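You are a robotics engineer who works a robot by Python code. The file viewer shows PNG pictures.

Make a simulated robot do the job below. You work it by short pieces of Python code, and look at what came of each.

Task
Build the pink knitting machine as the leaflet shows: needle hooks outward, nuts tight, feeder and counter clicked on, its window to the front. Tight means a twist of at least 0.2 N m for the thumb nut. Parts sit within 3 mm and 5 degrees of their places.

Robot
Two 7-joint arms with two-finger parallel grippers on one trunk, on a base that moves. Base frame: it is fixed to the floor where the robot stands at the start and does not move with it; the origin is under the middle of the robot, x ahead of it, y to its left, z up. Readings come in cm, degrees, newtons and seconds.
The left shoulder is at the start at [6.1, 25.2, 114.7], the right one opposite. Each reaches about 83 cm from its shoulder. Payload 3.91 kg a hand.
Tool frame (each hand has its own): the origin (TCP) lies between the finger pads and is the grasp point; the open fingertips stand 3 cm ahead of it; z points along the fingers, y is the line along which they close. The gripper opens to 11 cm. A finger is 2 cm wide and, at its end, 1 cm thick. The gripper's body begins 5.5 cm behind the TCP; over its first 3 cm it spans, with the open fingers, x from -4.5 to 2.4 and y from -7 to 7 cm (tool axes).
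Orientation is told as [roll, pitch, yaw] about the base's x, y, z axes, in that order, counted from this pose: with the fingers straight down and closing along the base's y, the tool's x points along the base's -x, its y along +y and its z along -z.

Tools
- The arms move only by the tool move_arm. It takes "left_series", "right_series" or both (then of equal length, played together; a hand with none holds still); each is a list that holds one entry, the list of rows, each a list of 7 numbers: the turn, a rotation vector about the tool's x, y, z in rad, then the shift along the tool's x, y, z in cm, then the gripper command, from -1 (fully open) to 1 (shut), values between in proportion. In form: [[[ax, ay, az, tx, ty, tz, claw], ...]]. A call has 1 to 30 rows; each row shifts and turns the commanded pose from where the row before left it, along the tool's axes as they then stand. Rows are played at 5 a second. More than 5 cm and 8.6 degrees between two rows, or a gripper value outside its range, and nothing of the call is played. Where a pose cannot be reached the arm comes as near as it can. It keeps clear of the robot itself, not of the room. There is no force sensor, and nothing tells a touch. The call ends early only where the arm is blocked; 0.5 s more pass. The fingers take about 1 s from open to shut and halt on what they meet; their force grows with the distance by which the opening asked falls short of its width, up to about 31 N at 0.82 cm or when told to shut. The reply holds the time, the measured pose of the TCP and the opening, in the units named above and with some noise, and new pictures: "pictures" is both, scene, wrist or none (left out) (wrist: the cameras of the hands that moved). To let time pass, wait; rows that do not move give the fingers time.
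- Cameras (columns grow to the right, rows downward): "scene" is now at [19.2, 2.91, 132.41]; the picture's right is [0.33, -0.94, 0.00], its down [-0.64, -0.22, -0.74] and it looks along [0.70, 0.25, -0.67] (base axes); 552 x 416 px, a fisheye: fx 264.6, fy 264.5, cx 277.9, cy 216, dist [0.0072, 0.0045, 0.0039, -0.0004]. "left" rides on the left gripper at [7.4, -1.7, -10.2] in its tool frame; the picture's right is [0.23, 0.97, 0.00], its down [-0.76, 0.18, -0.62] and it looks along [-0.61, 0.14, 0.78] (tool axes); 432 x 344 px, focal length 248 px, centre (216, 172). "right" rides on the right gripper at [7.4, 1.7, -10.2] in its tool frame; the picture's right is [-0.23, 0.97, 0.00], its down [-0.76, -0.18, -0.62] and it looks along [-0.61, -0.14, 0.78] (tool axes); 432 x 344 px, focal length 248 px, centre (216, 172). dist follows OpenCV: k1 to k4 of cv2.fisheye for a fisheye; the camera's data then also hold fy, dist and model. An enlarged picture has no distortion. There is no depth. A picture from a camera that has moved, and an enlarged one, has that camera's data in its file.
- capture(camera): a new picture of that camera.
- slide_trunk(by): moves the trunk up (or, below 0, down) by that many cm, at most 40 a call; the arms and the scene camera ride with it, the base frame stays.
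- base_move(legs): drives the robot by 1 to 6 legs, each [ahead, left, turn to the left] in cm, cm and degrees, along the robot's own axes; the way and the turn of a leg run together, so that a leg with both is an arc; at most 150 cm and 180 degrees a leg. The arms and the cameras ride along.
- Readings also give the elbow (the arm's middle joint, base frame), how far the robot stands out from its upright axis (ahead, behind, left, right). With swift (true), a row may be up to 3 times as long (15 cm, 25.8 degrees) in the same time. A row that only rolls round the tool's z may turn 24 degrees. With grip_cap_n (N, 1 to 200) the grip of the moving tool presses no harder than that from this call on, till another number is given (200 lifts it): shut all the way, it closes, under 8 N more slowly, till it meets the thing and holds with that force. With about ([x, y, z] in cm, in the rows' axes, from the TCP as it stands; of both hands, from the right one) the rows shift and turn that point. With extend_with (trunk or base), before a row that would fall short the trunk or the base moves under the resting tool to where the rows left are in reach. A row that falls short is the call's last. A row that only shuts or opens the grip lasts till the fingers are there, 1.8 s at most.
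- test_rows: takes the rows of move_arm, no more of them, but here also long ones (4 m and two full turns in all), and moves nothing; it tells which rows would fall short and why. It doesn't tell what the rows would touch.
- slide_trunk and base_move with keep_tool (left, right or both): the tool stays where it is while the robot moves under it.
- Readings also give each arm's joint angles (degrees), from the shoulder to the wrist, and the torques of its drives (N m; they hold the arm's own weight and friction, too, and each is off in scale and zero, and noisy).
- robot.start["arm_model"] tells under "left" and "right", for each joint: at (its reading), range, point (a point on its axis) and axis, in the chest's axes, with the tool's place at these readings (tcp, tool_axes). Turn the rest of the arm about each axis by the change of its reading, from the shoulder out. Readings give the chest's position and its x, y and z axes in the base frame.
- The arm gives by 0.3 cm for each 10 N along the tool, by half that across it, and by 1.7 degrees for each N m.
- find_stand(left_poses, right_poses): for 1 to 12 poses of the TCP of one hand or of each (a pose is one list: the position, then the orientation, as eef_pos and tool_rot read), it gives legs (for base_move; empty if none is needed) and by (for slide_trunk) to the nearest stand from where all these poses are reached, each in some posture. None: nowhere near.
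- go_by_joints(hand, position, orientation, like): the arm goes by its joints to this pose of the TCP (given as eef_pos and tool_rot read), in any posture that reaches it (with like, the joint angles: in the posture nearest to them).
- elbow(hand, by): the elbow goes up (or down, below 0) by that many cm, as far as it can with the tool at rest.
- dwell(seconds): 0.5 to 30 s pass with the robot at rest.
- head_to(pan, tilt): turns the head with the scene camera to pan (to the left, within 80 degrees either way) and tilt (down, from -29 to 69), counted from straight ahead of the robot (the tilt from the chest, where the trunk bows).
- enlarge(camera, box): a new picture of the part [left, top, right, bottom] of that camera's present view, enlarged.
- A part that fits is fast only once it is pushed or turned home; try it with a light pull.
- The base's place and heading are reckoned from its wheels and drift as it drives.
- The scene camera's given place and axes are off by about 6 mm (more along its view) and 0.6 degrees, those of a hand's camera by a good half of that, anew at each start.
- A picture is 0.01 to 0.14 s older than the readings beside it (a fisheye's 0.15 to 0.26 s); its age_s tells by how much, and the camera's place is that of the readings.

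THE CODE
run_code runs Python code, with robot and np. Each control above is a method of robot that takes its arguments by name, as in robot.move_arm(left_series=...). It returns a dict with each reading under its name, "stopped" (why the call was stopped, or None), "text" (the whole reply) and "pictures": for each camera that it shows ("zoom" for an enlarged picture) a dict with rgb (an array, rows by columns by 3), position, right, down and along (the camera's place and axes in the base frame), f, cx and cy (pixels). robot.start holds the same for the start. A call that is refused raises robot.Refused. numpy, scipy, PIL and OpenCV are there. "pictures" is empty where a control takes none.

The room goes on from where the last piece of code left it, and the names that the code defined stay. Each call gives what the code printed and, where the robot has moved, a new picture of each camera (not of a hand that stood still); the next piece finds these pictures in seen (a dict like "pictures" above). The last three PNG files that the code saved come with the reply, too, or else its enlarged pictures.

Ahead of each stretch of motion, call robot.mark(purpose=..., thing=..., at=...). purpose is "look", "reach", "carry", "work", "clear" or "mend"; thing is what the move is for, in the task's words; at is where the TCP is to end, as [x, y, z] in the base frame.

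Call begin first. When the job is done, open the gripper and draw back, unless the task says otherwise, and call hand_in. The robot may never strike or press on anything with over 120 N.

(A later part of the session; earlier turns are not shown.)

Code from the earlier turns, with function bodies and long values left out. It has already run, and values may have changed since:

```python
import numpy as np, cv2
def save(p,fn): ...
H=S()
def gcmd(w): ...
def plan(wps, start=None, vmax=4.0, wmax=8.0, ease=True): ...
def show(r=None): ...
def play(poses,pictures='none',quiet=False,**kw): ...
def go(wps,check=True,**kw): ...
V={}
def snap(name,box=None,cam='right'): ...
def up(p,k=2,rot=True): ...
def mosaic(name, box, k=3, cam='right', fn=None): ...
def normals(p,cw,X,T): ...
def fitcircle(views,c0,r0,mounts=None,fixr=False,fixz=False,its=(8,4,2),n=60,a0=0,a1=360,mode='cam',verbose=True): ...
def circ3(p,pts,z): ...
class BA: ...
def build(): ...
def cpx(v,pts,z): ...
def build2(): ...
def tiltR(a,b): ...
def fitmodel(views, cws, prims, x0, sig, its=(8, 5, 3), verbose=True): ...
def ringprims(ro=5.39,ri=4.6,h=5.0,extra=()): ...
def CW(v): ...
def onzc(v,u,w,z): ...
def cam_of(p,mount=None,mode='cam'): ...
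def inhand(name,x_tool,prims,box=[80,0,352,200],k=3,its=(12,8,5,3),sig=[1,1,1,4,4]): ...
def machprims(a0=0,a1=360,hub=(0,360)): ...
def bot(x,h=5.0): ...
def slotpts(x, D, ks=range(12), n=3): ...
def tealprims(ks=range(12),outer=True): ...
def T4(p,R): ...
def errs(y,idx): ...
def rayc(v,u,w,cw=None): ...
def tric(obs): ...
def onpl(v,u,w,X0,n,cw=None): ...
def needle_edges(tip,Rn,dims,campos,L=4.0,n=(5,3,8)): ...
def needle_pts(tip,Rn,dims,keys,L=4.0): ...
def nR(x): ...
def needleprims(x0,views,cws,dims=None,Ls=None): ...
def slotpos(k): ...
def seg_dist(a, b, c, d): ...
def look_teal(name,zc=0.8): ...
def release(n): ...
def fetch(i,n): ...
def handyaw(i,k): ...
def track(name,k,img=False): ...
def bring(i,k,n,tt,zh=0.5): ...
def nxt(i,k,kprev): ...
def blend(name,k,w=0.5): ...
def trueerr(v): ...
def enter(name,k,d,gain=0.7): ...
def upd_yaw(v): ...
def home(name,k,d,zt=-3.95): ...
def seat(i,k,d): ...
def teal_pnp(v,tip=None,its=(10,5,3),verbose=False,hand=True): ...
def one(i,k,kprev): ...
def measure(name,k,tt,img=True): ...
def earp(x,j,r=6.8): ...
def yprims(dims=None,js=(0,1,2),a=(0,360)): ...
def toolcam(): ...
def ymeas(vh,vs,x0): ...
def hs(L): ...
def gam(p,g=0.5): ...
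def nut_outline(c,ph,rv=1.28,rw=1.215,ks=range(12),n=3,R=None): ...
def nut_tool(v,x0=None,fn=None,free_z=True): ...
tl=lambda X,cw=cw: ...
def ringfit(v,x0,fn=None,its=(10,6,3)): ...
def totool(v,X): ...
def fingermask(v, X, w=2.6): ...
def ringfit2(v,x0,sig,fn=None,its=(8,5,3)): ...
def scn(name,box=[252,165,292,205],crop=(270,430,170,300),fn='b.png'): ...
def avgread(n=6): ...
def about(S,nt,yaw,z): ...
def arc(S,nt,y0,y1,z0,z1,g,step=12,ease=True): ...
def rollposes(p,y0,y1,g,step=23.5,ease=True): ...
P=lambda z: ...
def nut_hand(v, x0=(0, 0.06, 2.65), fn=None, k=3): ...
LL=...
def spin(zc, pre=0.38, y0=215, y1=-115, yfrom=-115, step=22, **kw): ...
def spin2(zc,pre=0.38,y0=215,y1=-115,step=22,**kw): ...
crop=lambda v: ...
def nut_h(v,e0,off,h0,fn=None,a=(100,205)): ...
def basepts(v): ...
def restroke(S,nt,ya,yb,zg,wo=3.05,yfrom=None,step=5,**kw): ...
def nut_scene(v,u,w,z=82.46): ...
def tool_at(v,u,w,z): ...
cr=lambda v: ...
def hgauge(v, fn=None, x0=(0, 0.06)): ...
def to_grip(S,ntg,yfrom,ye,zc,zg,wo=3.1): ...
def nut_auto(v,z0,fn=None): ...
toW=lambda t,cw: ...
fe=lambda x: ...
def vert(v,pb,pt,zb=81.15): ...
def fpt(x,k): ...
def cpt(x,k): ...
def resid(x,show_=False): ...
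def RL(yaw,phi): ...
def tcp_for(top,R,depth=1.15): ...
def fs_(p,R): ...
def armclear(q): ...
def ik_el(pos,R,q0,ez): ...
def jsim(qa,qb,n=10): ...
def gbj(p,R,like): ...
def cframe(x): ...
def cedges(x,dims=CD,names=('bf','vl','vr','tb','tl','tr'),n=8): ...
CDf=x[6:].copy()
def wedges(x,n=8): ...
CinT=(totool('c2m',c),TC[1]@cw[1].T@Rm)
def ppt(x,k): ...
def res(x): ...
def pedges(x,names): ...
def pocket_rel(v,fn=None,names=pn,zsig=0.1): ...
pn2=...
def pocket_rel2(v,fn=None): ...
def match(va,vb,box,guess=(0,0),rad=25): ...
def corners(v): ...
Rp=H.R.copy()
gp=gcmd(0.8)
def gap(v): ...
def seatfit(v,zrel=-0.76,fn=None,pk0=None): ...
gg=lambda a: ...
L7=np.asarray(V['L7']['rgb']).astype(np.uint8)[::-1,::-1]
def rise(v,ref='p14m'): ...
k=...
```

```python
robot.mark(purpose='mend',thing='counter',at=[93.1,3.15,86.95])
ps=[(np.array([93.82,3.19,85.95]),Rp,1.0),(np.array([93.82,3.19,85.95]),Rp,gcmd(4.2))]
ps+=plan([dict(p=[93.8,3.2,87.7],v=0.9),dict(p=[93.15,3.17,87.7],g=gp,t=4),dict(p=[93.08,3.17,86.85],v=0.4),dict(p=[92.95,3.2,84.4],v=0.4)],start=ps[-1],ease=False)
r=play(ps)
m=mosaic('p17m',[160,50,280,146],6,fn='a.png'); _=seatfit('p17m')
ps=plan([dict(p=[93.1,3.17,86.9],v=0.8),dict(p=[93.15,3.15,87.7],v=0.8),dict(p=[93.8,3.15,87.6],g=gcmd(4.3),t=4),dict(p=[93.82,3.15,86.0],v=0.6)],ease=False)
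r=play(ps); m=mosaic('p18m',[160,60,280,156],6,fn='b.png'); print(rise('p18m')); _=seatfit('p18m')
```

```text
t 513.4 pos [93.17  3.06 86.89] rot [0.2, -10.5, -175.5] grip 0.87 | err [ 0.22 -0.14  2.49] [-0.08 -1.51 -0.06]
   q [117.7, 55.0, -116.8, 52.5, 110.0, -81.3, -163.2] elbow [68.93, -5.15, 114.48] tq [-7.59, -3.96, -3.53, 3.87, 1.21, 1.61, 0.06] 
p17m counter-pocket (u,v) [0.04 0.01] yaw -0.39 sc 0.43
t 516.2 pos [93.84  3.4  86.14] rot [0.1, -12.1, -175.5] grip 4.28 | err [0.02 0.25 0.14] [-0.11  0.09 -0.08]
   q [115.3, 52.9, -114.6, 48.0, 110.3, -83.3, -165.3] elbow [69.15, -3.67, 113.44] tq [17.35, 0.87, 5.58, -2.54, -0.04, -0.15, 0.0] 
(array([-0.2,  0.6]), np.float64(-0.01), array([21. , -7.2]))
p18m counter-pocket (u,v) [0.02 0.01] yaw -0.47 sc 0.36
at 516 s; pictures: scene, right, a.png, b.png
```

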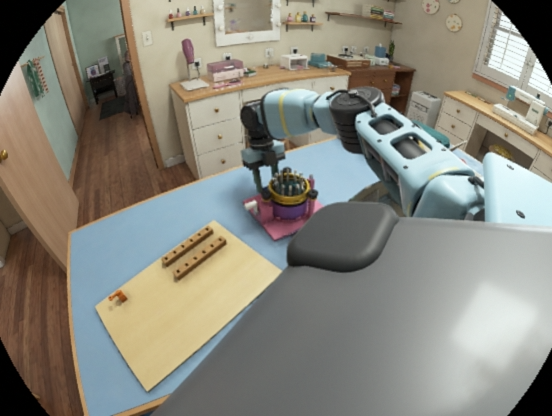

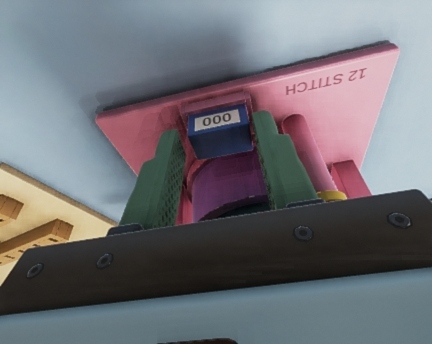

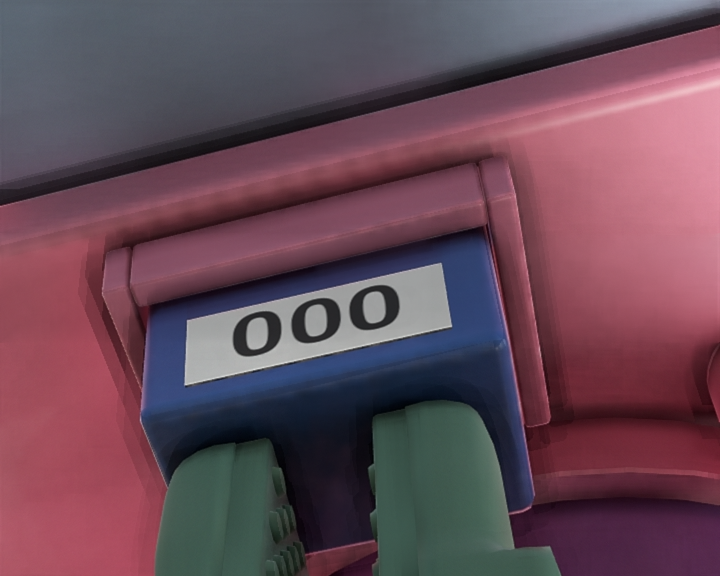

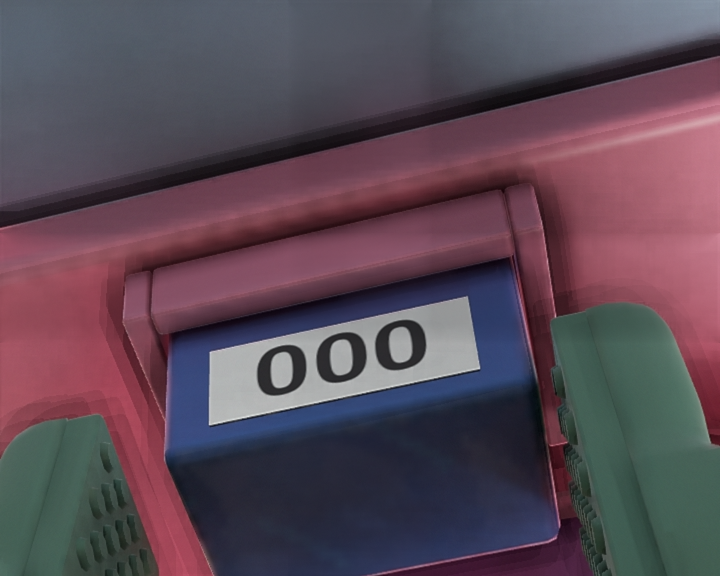

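```python
pq=np.array([93.84,3.03,85.9])
r=play([(pq,Rp,gcmd(4.1)),(pq,Rp,gcmd(3.95))],quiet=True); mosaic('r0',[160,60,280,156],6,fn='a.png'); print(r['right_eef_pos'],rise('r0'))
r=play([(pq,Rp,1.0)],grip_cap_n=1.0,quiet=True); mosaic('r1',[160,60,280,156],6,fn='a.png'); print(r['right_eef_pos'],r['right_grip_width'],r['right_joint torques'],rise('r1'))
k=1
for dz in (0.2,0.35,0.5):
    r=play([(pq+[0,0,dz],Rp,1.0)],quiet=True); k+=1
    mosaic('r%d'%k,[160,60,280,156],6,fn='a.png'); rr=rise('r%d'%k); print(dz,r['right_eef_pos'],r['right_joint torques'],r['right_grip_width'],rr)
    if rr[1]>0.12: break
```

```text
[93.98, 3.16, 85.97] (array([ 0.6, -0.3]), np.float64(0.004), array([0.7, 2.7]))
[93.98, 3.16, 85.96] 3.59 [16.91, 0.38, 5.7, -2.78, -0.01, -0.19, -0.06] (array([ 0.5, -0.4]), np.float64(0.007), array([1. , 2.7]))
0.2 [93.84, 3.03, 86.05] [17.63, 1.16, 5.85, -2.58, -0.03, -0.22, -0.02] 3.58 (array([0.3, 0.2]), np.float64(-0.003), array([ 0.9, -2.2]))
0.35 [93.78, 3.18, 86.3] [17.88, 0.5, 6.21, -2.88, -0.02, -0.42, 0.01] 3.58 (array([0.3, 1.5]), np.float64(-0.025), array([  0.6, -11.9]))
0.5 [93.82, 3.13, 86.27] [17.73, 0.58, 5.81, -2.73, 0.03, -0.29, -0.03] 3.58 (array([0.4, 2.8]), np.float64(-0.047), array([  0.1, -20. ]))
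at 519 s; pictures: scene, right, a.png
```

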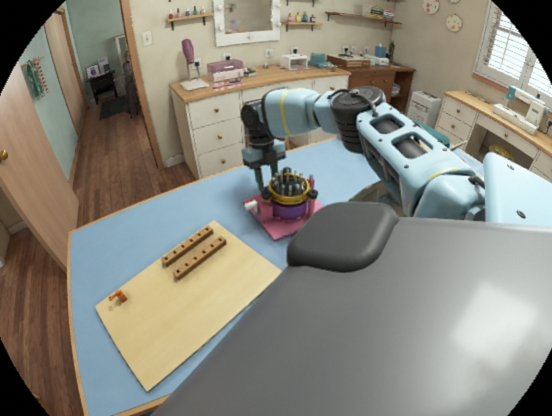

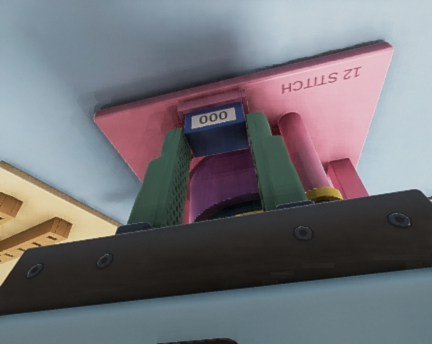

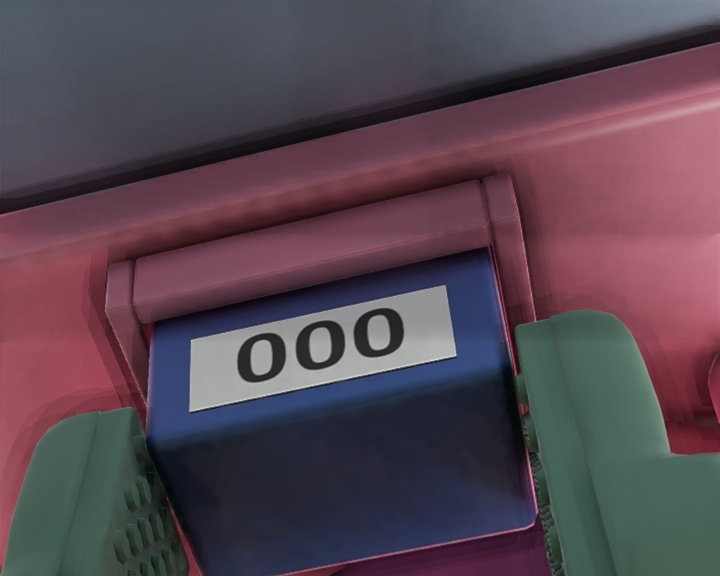

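```python
r=play([(H.pos,Rp,1.0),(H.pos,Rp,1.0)],grip_cap_n=2.0,quiet=True); mosaic('r5',[160,60,280,156],6,fn='a.png'); print(r['right_eef_pos'],r['right_grip_width'],r['right_joint torques'],rise('r5'))
k=5
for dz in (0.68,0.85):
    r=play([(pq+[0,0,dz],Rp,1.0)],quiet=True); k+=1
    mosaic('r%d'%k,[160,60,280,156],6,fn='a.png'); 
    a,_=match('r5','r%d'%k,[440,150,540,235],(0,-8),rad=30); a2,_=match('r5','r%d'%k,[92,245,190,318],(0,-8),rad=30); b,_=match('r5','r%d'%k,[225,295,425,392],(0,-8),rad=30)
    print(dz,r['right_eef_pos'],r['right_joint torques'],r['right_grip_width'],'rim',((a+a2)/2).round(1),'window',b.round(1))
    if b[1]-(a+a2)[1]/2>6: break
```

```text
[93.82, 3.13, 86.32] 3.55 [17.09, -0.32, 5.73, -3.22, 0.0, -0.26, -0.07] (array([0.5, 3.2]), np.float64(-0.053), array([ -0.2, -23.4]))
0.68 [93.89, 3.12, 86.55] [17.68, -0.38, 5.46, -3.06, -0.17, -0.11, 0.0] 3.56 rim [-2.2 -4.2] window [ 0.6 -0.9]
0.85 [93.93, 3.2, 86.8] [16.99, 1.28, 5.6, -3.09, -0.34, -0.42, -0.04] 3.56 rim [ -5.1 -14.4] window [-0.4 -1.3]
at 521 s; pictures: scene, right, a.png
```

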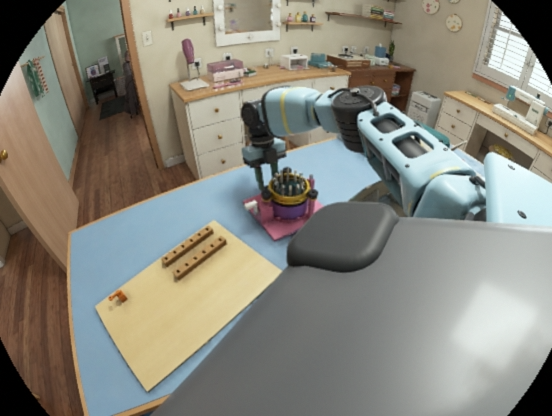

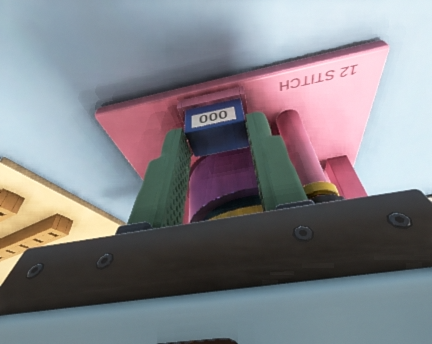

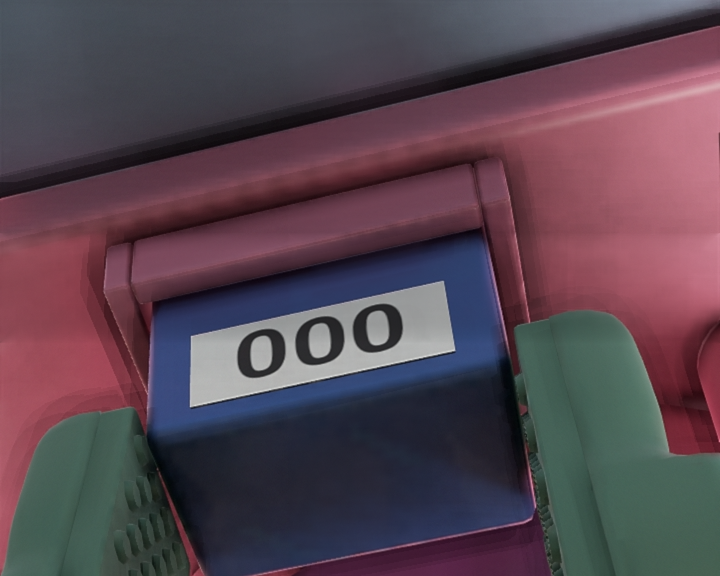

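```python
robot.mark(purpose='mend',thing='counter',at=[93.85,3.15,86.3])
r=play([(H.pos,Rp,1.0)],grip_cap_n=200,quiet=True)
r=go([dict(p=[93.85,3.13,89.3],v=0.7)])
m=mosaic('s1m',[150,40,290,170],5,fn='a.png')
z=snap('s1z',[180,60,252,117]); save(up(gam(z,0.6),2.5,False),'b.png')
```

```text
t 522.8 pos [93.89  3.2  89.29] rot [-0.2, -11.9, -175.3] grip 3.5 | err [ 0.04  0.07 -0.01] [ 0.2  -0.08  0.06]
   q [121.0, 54.3, -117.2, 50.8, 110.9, -85.9, -164.4] elbow [68.8, -4.72, 115.33] tq [17.04, -0.78, 6.26, -2.59, -0.05, -0.32, 0.02]
at 523 s; pictures: scene, right, a.png, b.png
```

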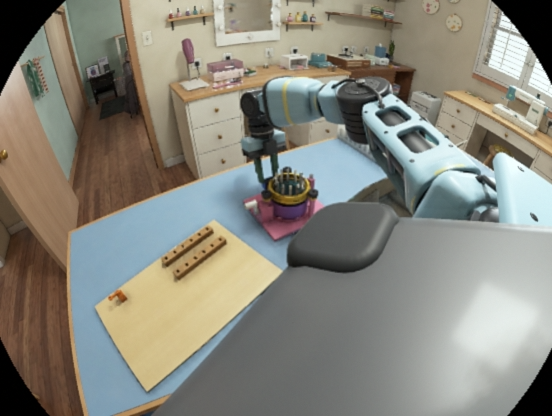

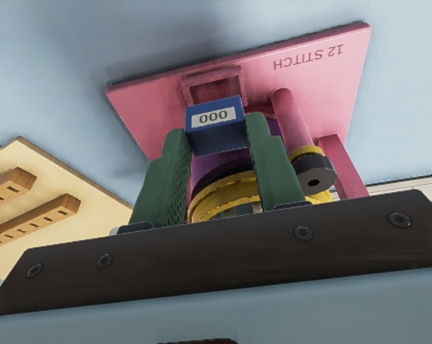

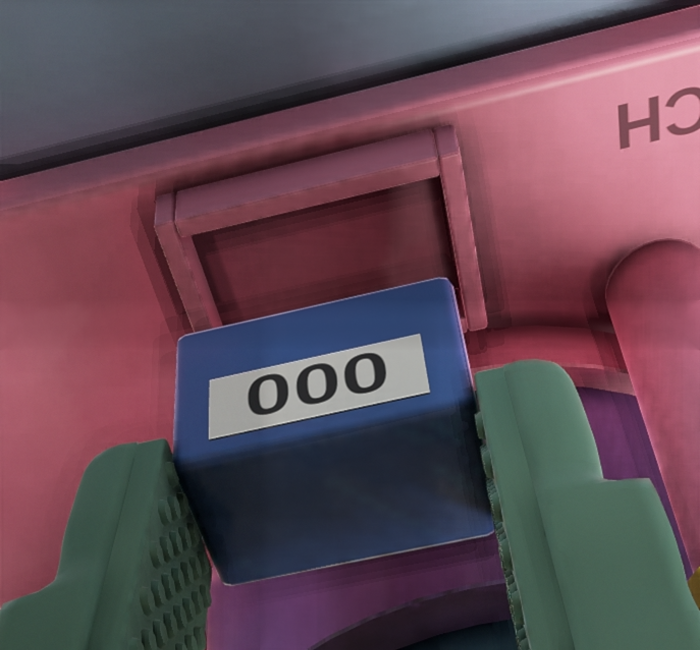

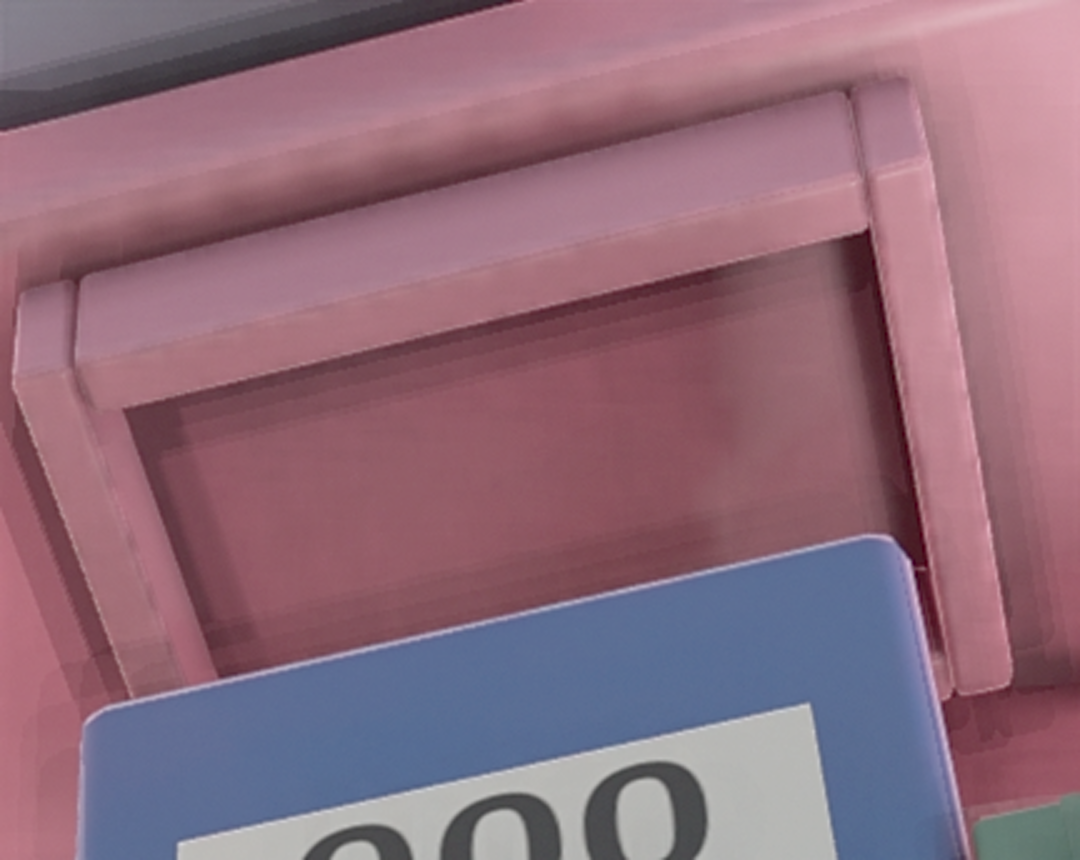

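```python
m=mosaic('s1n',[160,60,280,156],6,fn='a.png'); V['s1ng']=gam(m,0.6); cw=CW('s1n')
c0_=toW(CinT[0],cw)+[0.03,0,-0.5]
xc=fitmodel(['s1ng'],[cw],[(lambda x:cedges(x,CDf,('bf','vl','vr','tb')),),(wedges,)],[*c0_,0,0,5.3],[.3,.3,.15,.4,.4,.5],its=(10,6,3))
CinT=(totool('s1n',xc[:3]),CinT[1]); print(CinT[0])
xp,xc=pocket_rel('s1n','a.png')
dxy=xp[:3]-xc[:3]
r=go([dict(p=H.pos+[dxy[0]*0.8,dxy[1]*0.8,dxy[2]+0.3],v=0.6)])
m=mosaic('s2n',[160,60,280,156],6,fn='b.png'); xp,xc=pocket_rel('s2n','b.png',pn2)
```

```text
fit [93.36  2.97 84.64  0.07 -0.11  5.19] | 0.4(31) 0.7(24)
[0.39 0.08 4.71]
fit [93.24  2.91 82.39  5.25] | 0.3(41)
fit [93.42  2.95 84.74  0.14  0.17  5.09] | 0.3(24) 1.0(22)
pocket-counter [-0.17 -0.04 -2.35] yaw 0.16 prior counter [93.36  2.97 84.64]
t 524.2 pos [93.74  3.06 87.32] rot [-0.2, -11.9, -175.3] grip 3.5 | err [ 0.03 -0.04  0.07] [ 0.2  -0.08  0.06]
   q [118.2, 54.0, -116.5, 49.8, 110.9, -84.0, -165.0] elbow [69.0, -4.35, 114.26] tq [17.04, 0.13, 5.87, -2.53, 0.03, -0.18, -0.07] 
fit [93.18  2.97 82.36  5.34] | 0.4(36)
fit [93.25  2.88 82.73  0.12  0.18  5.14] | 0.3(24) 1.0(23)
pocket-counter [-0.07  0.1  -0.37] yaw 0.2 prior counter [93.19  2.9  82.64]
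at 524 s; pictures: scene, right, a.png, b.png
```

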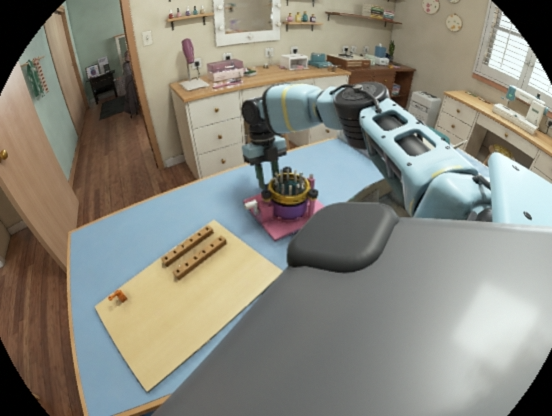

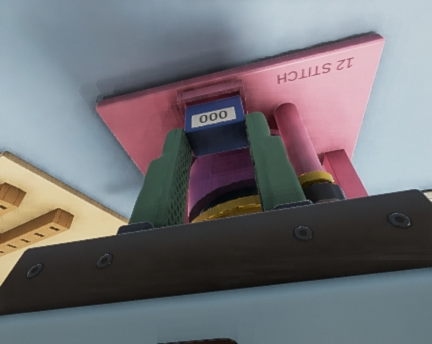

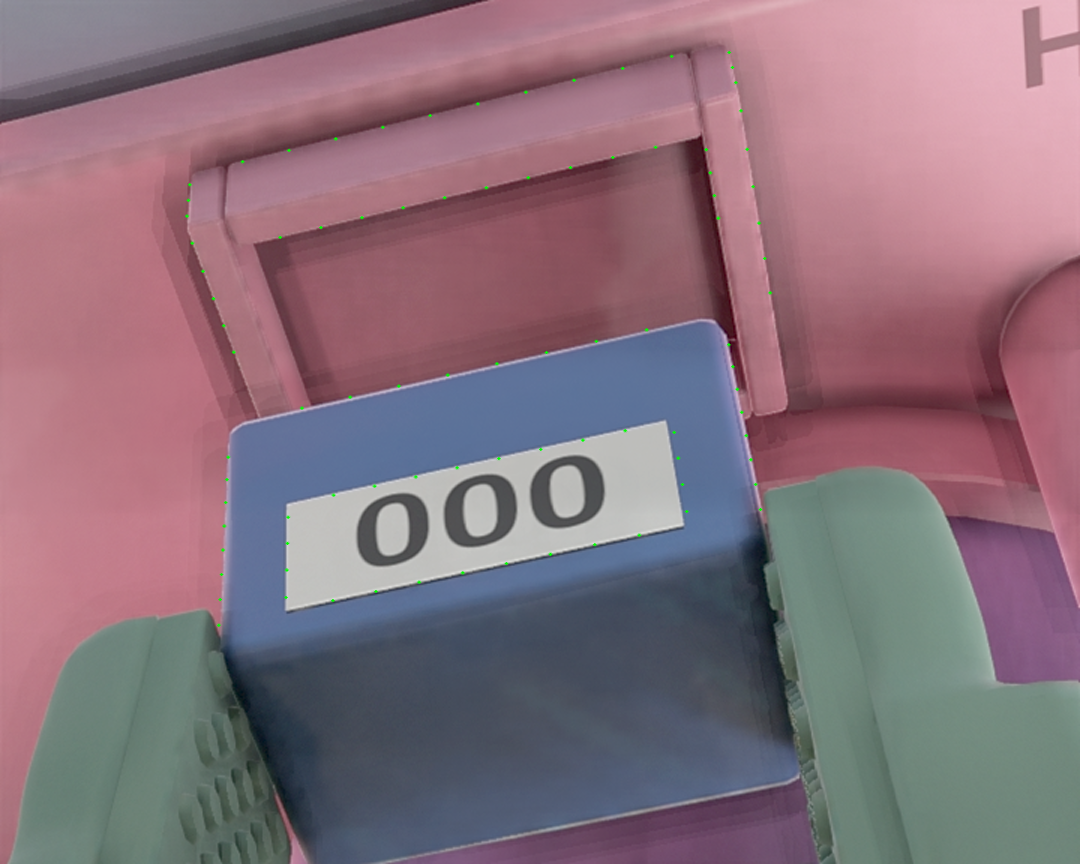

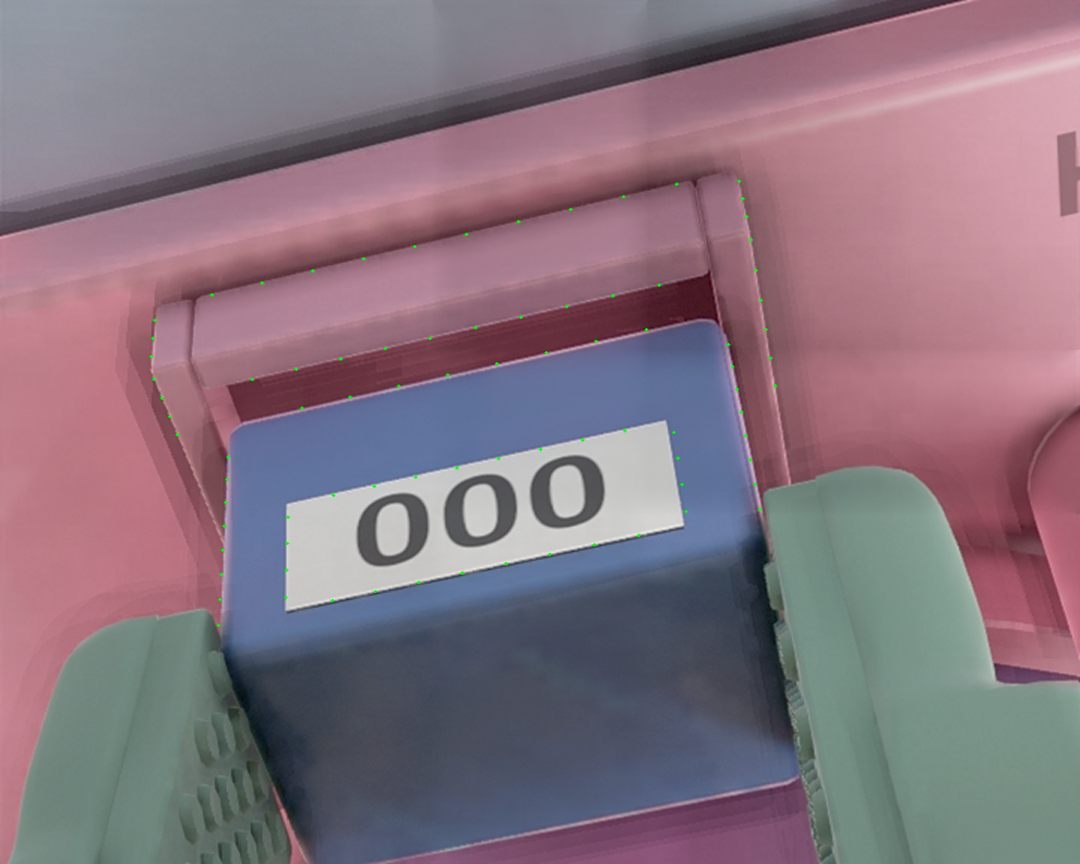

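```python
import inspect
show()
p=snap('a0'); save(p,'a0.png')
p=snap('s0',None,'scene'); save(up(p,2,False),'s0.png')
mosaic('c0m',[160,60,280,156],6)
print([k for k in V.keys()][:400])
import glob,os
print(sorted(glob.glob('*.png'),key=os.path.getmtime)[:80], os.getcwd())
```

```text
t 524.2 pos [93.74  3.06 87.32] rot [-0.2, -11.9, -175.3] grip 3.5 | err [ 0.03 -0.04  0.07] [ 0.2  -0.08  0.06]
   q [118.2, 54.0, -116.5, 49.8, 110.9, -84.0, -165.0] elbow [69.0, -4.35, 114.26] tq [17.04, 0.13, 5.87, -2.53, 0.03, -0.18, -0.07] 
['a_full', 'a_tray1', 'a_tray2', 'sc_m', 'sc_t', 'b_full', 'b_m', 'b_m2', 'b_l', 'c_full', 'L00', 'L01', 'L02', 'L03', 'L10', 'L11', 'L12', 'L13', 'L20', 'L21', 'L22', 'L23', 'Lf', 'La', 'L7', 'L5', 'c_m', 'd_full', 'd_m', 'M00', 'M01', 'M10', 'M11', 'e_full', 'e_m_base', 'e_m', 'sc_m2', 'f_full', 'f_p_base', 'f_p', 'sc_p', 'g_full', 'g_p_base', 'g_p', 'h_p_base', 'h_p', 'sc_h', 'sc_h2', 'sc_t2', 'i_p_base', 'i_p', 'j_p_base', 'j_p', 'k_p_base', 'k_p', 'l_p_base', 'l_p', 'sc_l', 'm_p_base', 'm_p', 'sc_n', 'n_p_base', 'n_p', 'sc_o', 'o_p_base', 'o_p', 'sc_q', 'sc_r', 'p_t_base', 'p_t', 'q_t_base', 'q_t', 'r_t_base', 'r_t', 'sc_s', 's_t_base', 's_t', 'sc_u', 't_t_base', 't_t', 'sc_v', 'sc_k', 'u_n_base', 'u_n', 'v_n', 'sc_w', 'N0ah', 'N0as', 'N0bh', 'N0bs', 'N0ch', 'N0cs', 'N0dh', 'N0ds', 'N1ah', 'N1as', 'N1bh', 'N1bs', 'N1ch', 'N1cs', 'N1dh', 'N1ds', 'N2ah', 'N2as', 'N2ch', 'N2cs', 'N2dh', 'N2ds', 'N3ah', 'N3as', 'N3ch', 'N3cs', 'N3eh', 'N3es', 'N3fh', 'N3fs', 'N3gh', 'N3gs', 'N3hh', 'N3hs', 'N4ah', 'N4as', 'N4bh', 'N4bs', 'N4ch', 'N4cs', 'N4dh', 'N4ds', 'N5ah', 'N5as', 'N5bh', 'N5bs', 'N5ch', 'N5cs', 'N5dh', 'N5ds', 'N6ah', 'N6as', 'N6bh', 'N6bs', 'N6ch', 'N6cs', 'N6dh', 'N6ds', 'N7ah', 'N7as', 'N7bh', 'N7bs', 'N7ch', 'N7cs', 'N7dh', 'N7ds', 'N8ah',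 'N8as', 'N8bh', 'N8bs', 'N8ch', 'N8cs', 'N8dh', 'N8ds', 'N9ah', 'N9as', 'N9bh', 'N9bs', 'N9ch', 'N9cs', 'N9dh', 'N9ds', 'N10ah', 'N10as', 'N10bh', 'N10bs', 'N10ch', 'N10cs', 'N10dh', 'N10ds', 'N11ah', 'N11as', 'N11bh', 'N11bs', 'N11ch', 'N11cs', 'N11dh', 'N11ds', 'sc_y', 'sc_z', 'w_n_base', 'w_n', 'y_a_base', 'y_a', 'y_b', 'y_c_base', 'y_c', 'y_d_base', 'y_d', 'sc_y2', 'y_e_base', 'y_e', 'sc_y3', 'y_f_base', 'y_f', 'sc_y4', 'z_a_base', 'z_a', 'sc_z1', 'sc_n3', 'sc_n1', 'n3z', 'n12z', 'mz', 'top_now_base', 'top_now', 'n3zz', 'n1zz', 't3a_base', 't3a', 't3as', 't3z', 't3zg', 't3asg', 't3b', 't3bs', 't3c', 't3cg', 'A1h_base', 'A1h', 'A1s', 'A1z', 'A1m_base', 'A1m', 'A2m_base', 'A2m', 'A2s', 'A3m_base', 'A3m', 'A3s', 'A4m_base', 'A4m', 'A4s', 'A5z', 'A5s', 'A5zg', 'A5m_base', 'A5m', 'A6z', 'A6s', 'A7z', 'A7s', 'A6zg', 'A7zg', 'A8z', 'A8s', 'A9z', 'A9s', 'A8zg', 'A9zg', 'A4sg', 'A6sg', 'A7sg', 'A8sg', 'A9sg', 'A10z', 'A10s', 'A10sg', 'A11z', 'A11s', 'A11sg', 'A12z', 'A12s', 'A12sg', 'A12zg', 'A13z', 'A13zg', 'A13s', 'A14z', 'A14zg', 'A15z', 'A15zg', 'A16z', 'A16zg', 'mz2', 'A17z', 'A17zg', 'mz3', 'A18z', 'A18zg', 'A19z', 'A19zg', 'A20z', 'A20zg', 'n12y', 'n12yg', 't2z', 't2zg', 't2s', 't2c', 't2cg', 'C1m_base', 'C1m', 'C1z', 'C1s', 'C2m_base', 'C2m', 'C2z', 'C2s', 'C3m_base', 'C3m', 'C3z', 'C4m_base', 'C4m', 'C4z', 'C4zg', 'C4s', 'C4y', 'C5z', 'C6z', 'C7z', 'C8z', 'C9z', 'C5zg', 'C6zg', 'C7zg', 'C8zg', 'C9zg', 'C10z', 'C10zg', 'C11z', 'C11zg', 'C12z', 'C12zg', 'C13z', 'C13zg', 'C14z', 'C14zg', 'C15z', 'C15zg', 'C16z', 'C16zg', 'C17z', 'C17zg', 'C18z', 'C18zg', 'C19z', 'C19zg', 't1z', 't1zg', 't1m_base', 't1m', 'f0m_base', 'f0m', 't1c', 't1cg', 'f1m_base', 'f1m', 'B1m_base', 'B1m', 'B1z', 'B1s', 'B1zg', 'B2z', 'B2zg', 'B2s', 'B3z', 'B3zg', 'B3s', 'B4z', 'B4zg', 'B4s', 'B5z',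 'B5s', 'B5sg', 'B6s', 'B6z', 'B6sg', 'B7s', 'B7z', 'B7sg', 'B8s', 'B8z', 'B8sg', 'B9s', 'B9z', 'B9sg', 'B10z', 'B10zg', 'B11z', 'B11zg', 'B12z', 'B12zg', 'B13z', 'B13zg', 'B14z', 'B14zg', 'fs', 'leaf', 'leaf2', 'c1m_base', 'c1m', 'c1s', 'c1mg']
['leaf.png', 'lf.png', 'la.png', 'l7.png', 'leaf2.png', 'e_m.png', 'f_p.png', 'g_p.png', 'h_p.png', 'x3.png', 'i_p.png', 'j_p.png', 'k_p.png', 'l_p.png', 'm_p.png', 'n_p.png', 'o_p.png', 'p_t.png', 'q_t.png', 'r_t.png', 's_t.png', 't_t.png', 'u_n.png', 'w_n.png', 'y_a.png', 'y_c.png', 'y_d.png', 'y_e.png', 'y_f.png', 'z_a.png', 'x1.png', 'x2.png', 'sc.png', 'top_now.png', 't3a.png', 'A1h.png', 'A1m.png', 'A2m.png', 'A3m.png', 'A4m.png', 'A5m.png', 'C1m.png', 'C2m.png', 'C3m.png', 'C4m.png', 't1m.png', 'f0m.png', 'f1m.png', 'B1m.png', 'c1m.png', 'c2m.png', 'p1m.png', 'p2m.png', 'a.png', 'b.png', 'a0.png', 's0.png', 'c0m.png'] /workdir/runs/start0
at 524 s; pictures: a0.png, s0.png, c0m.png
```

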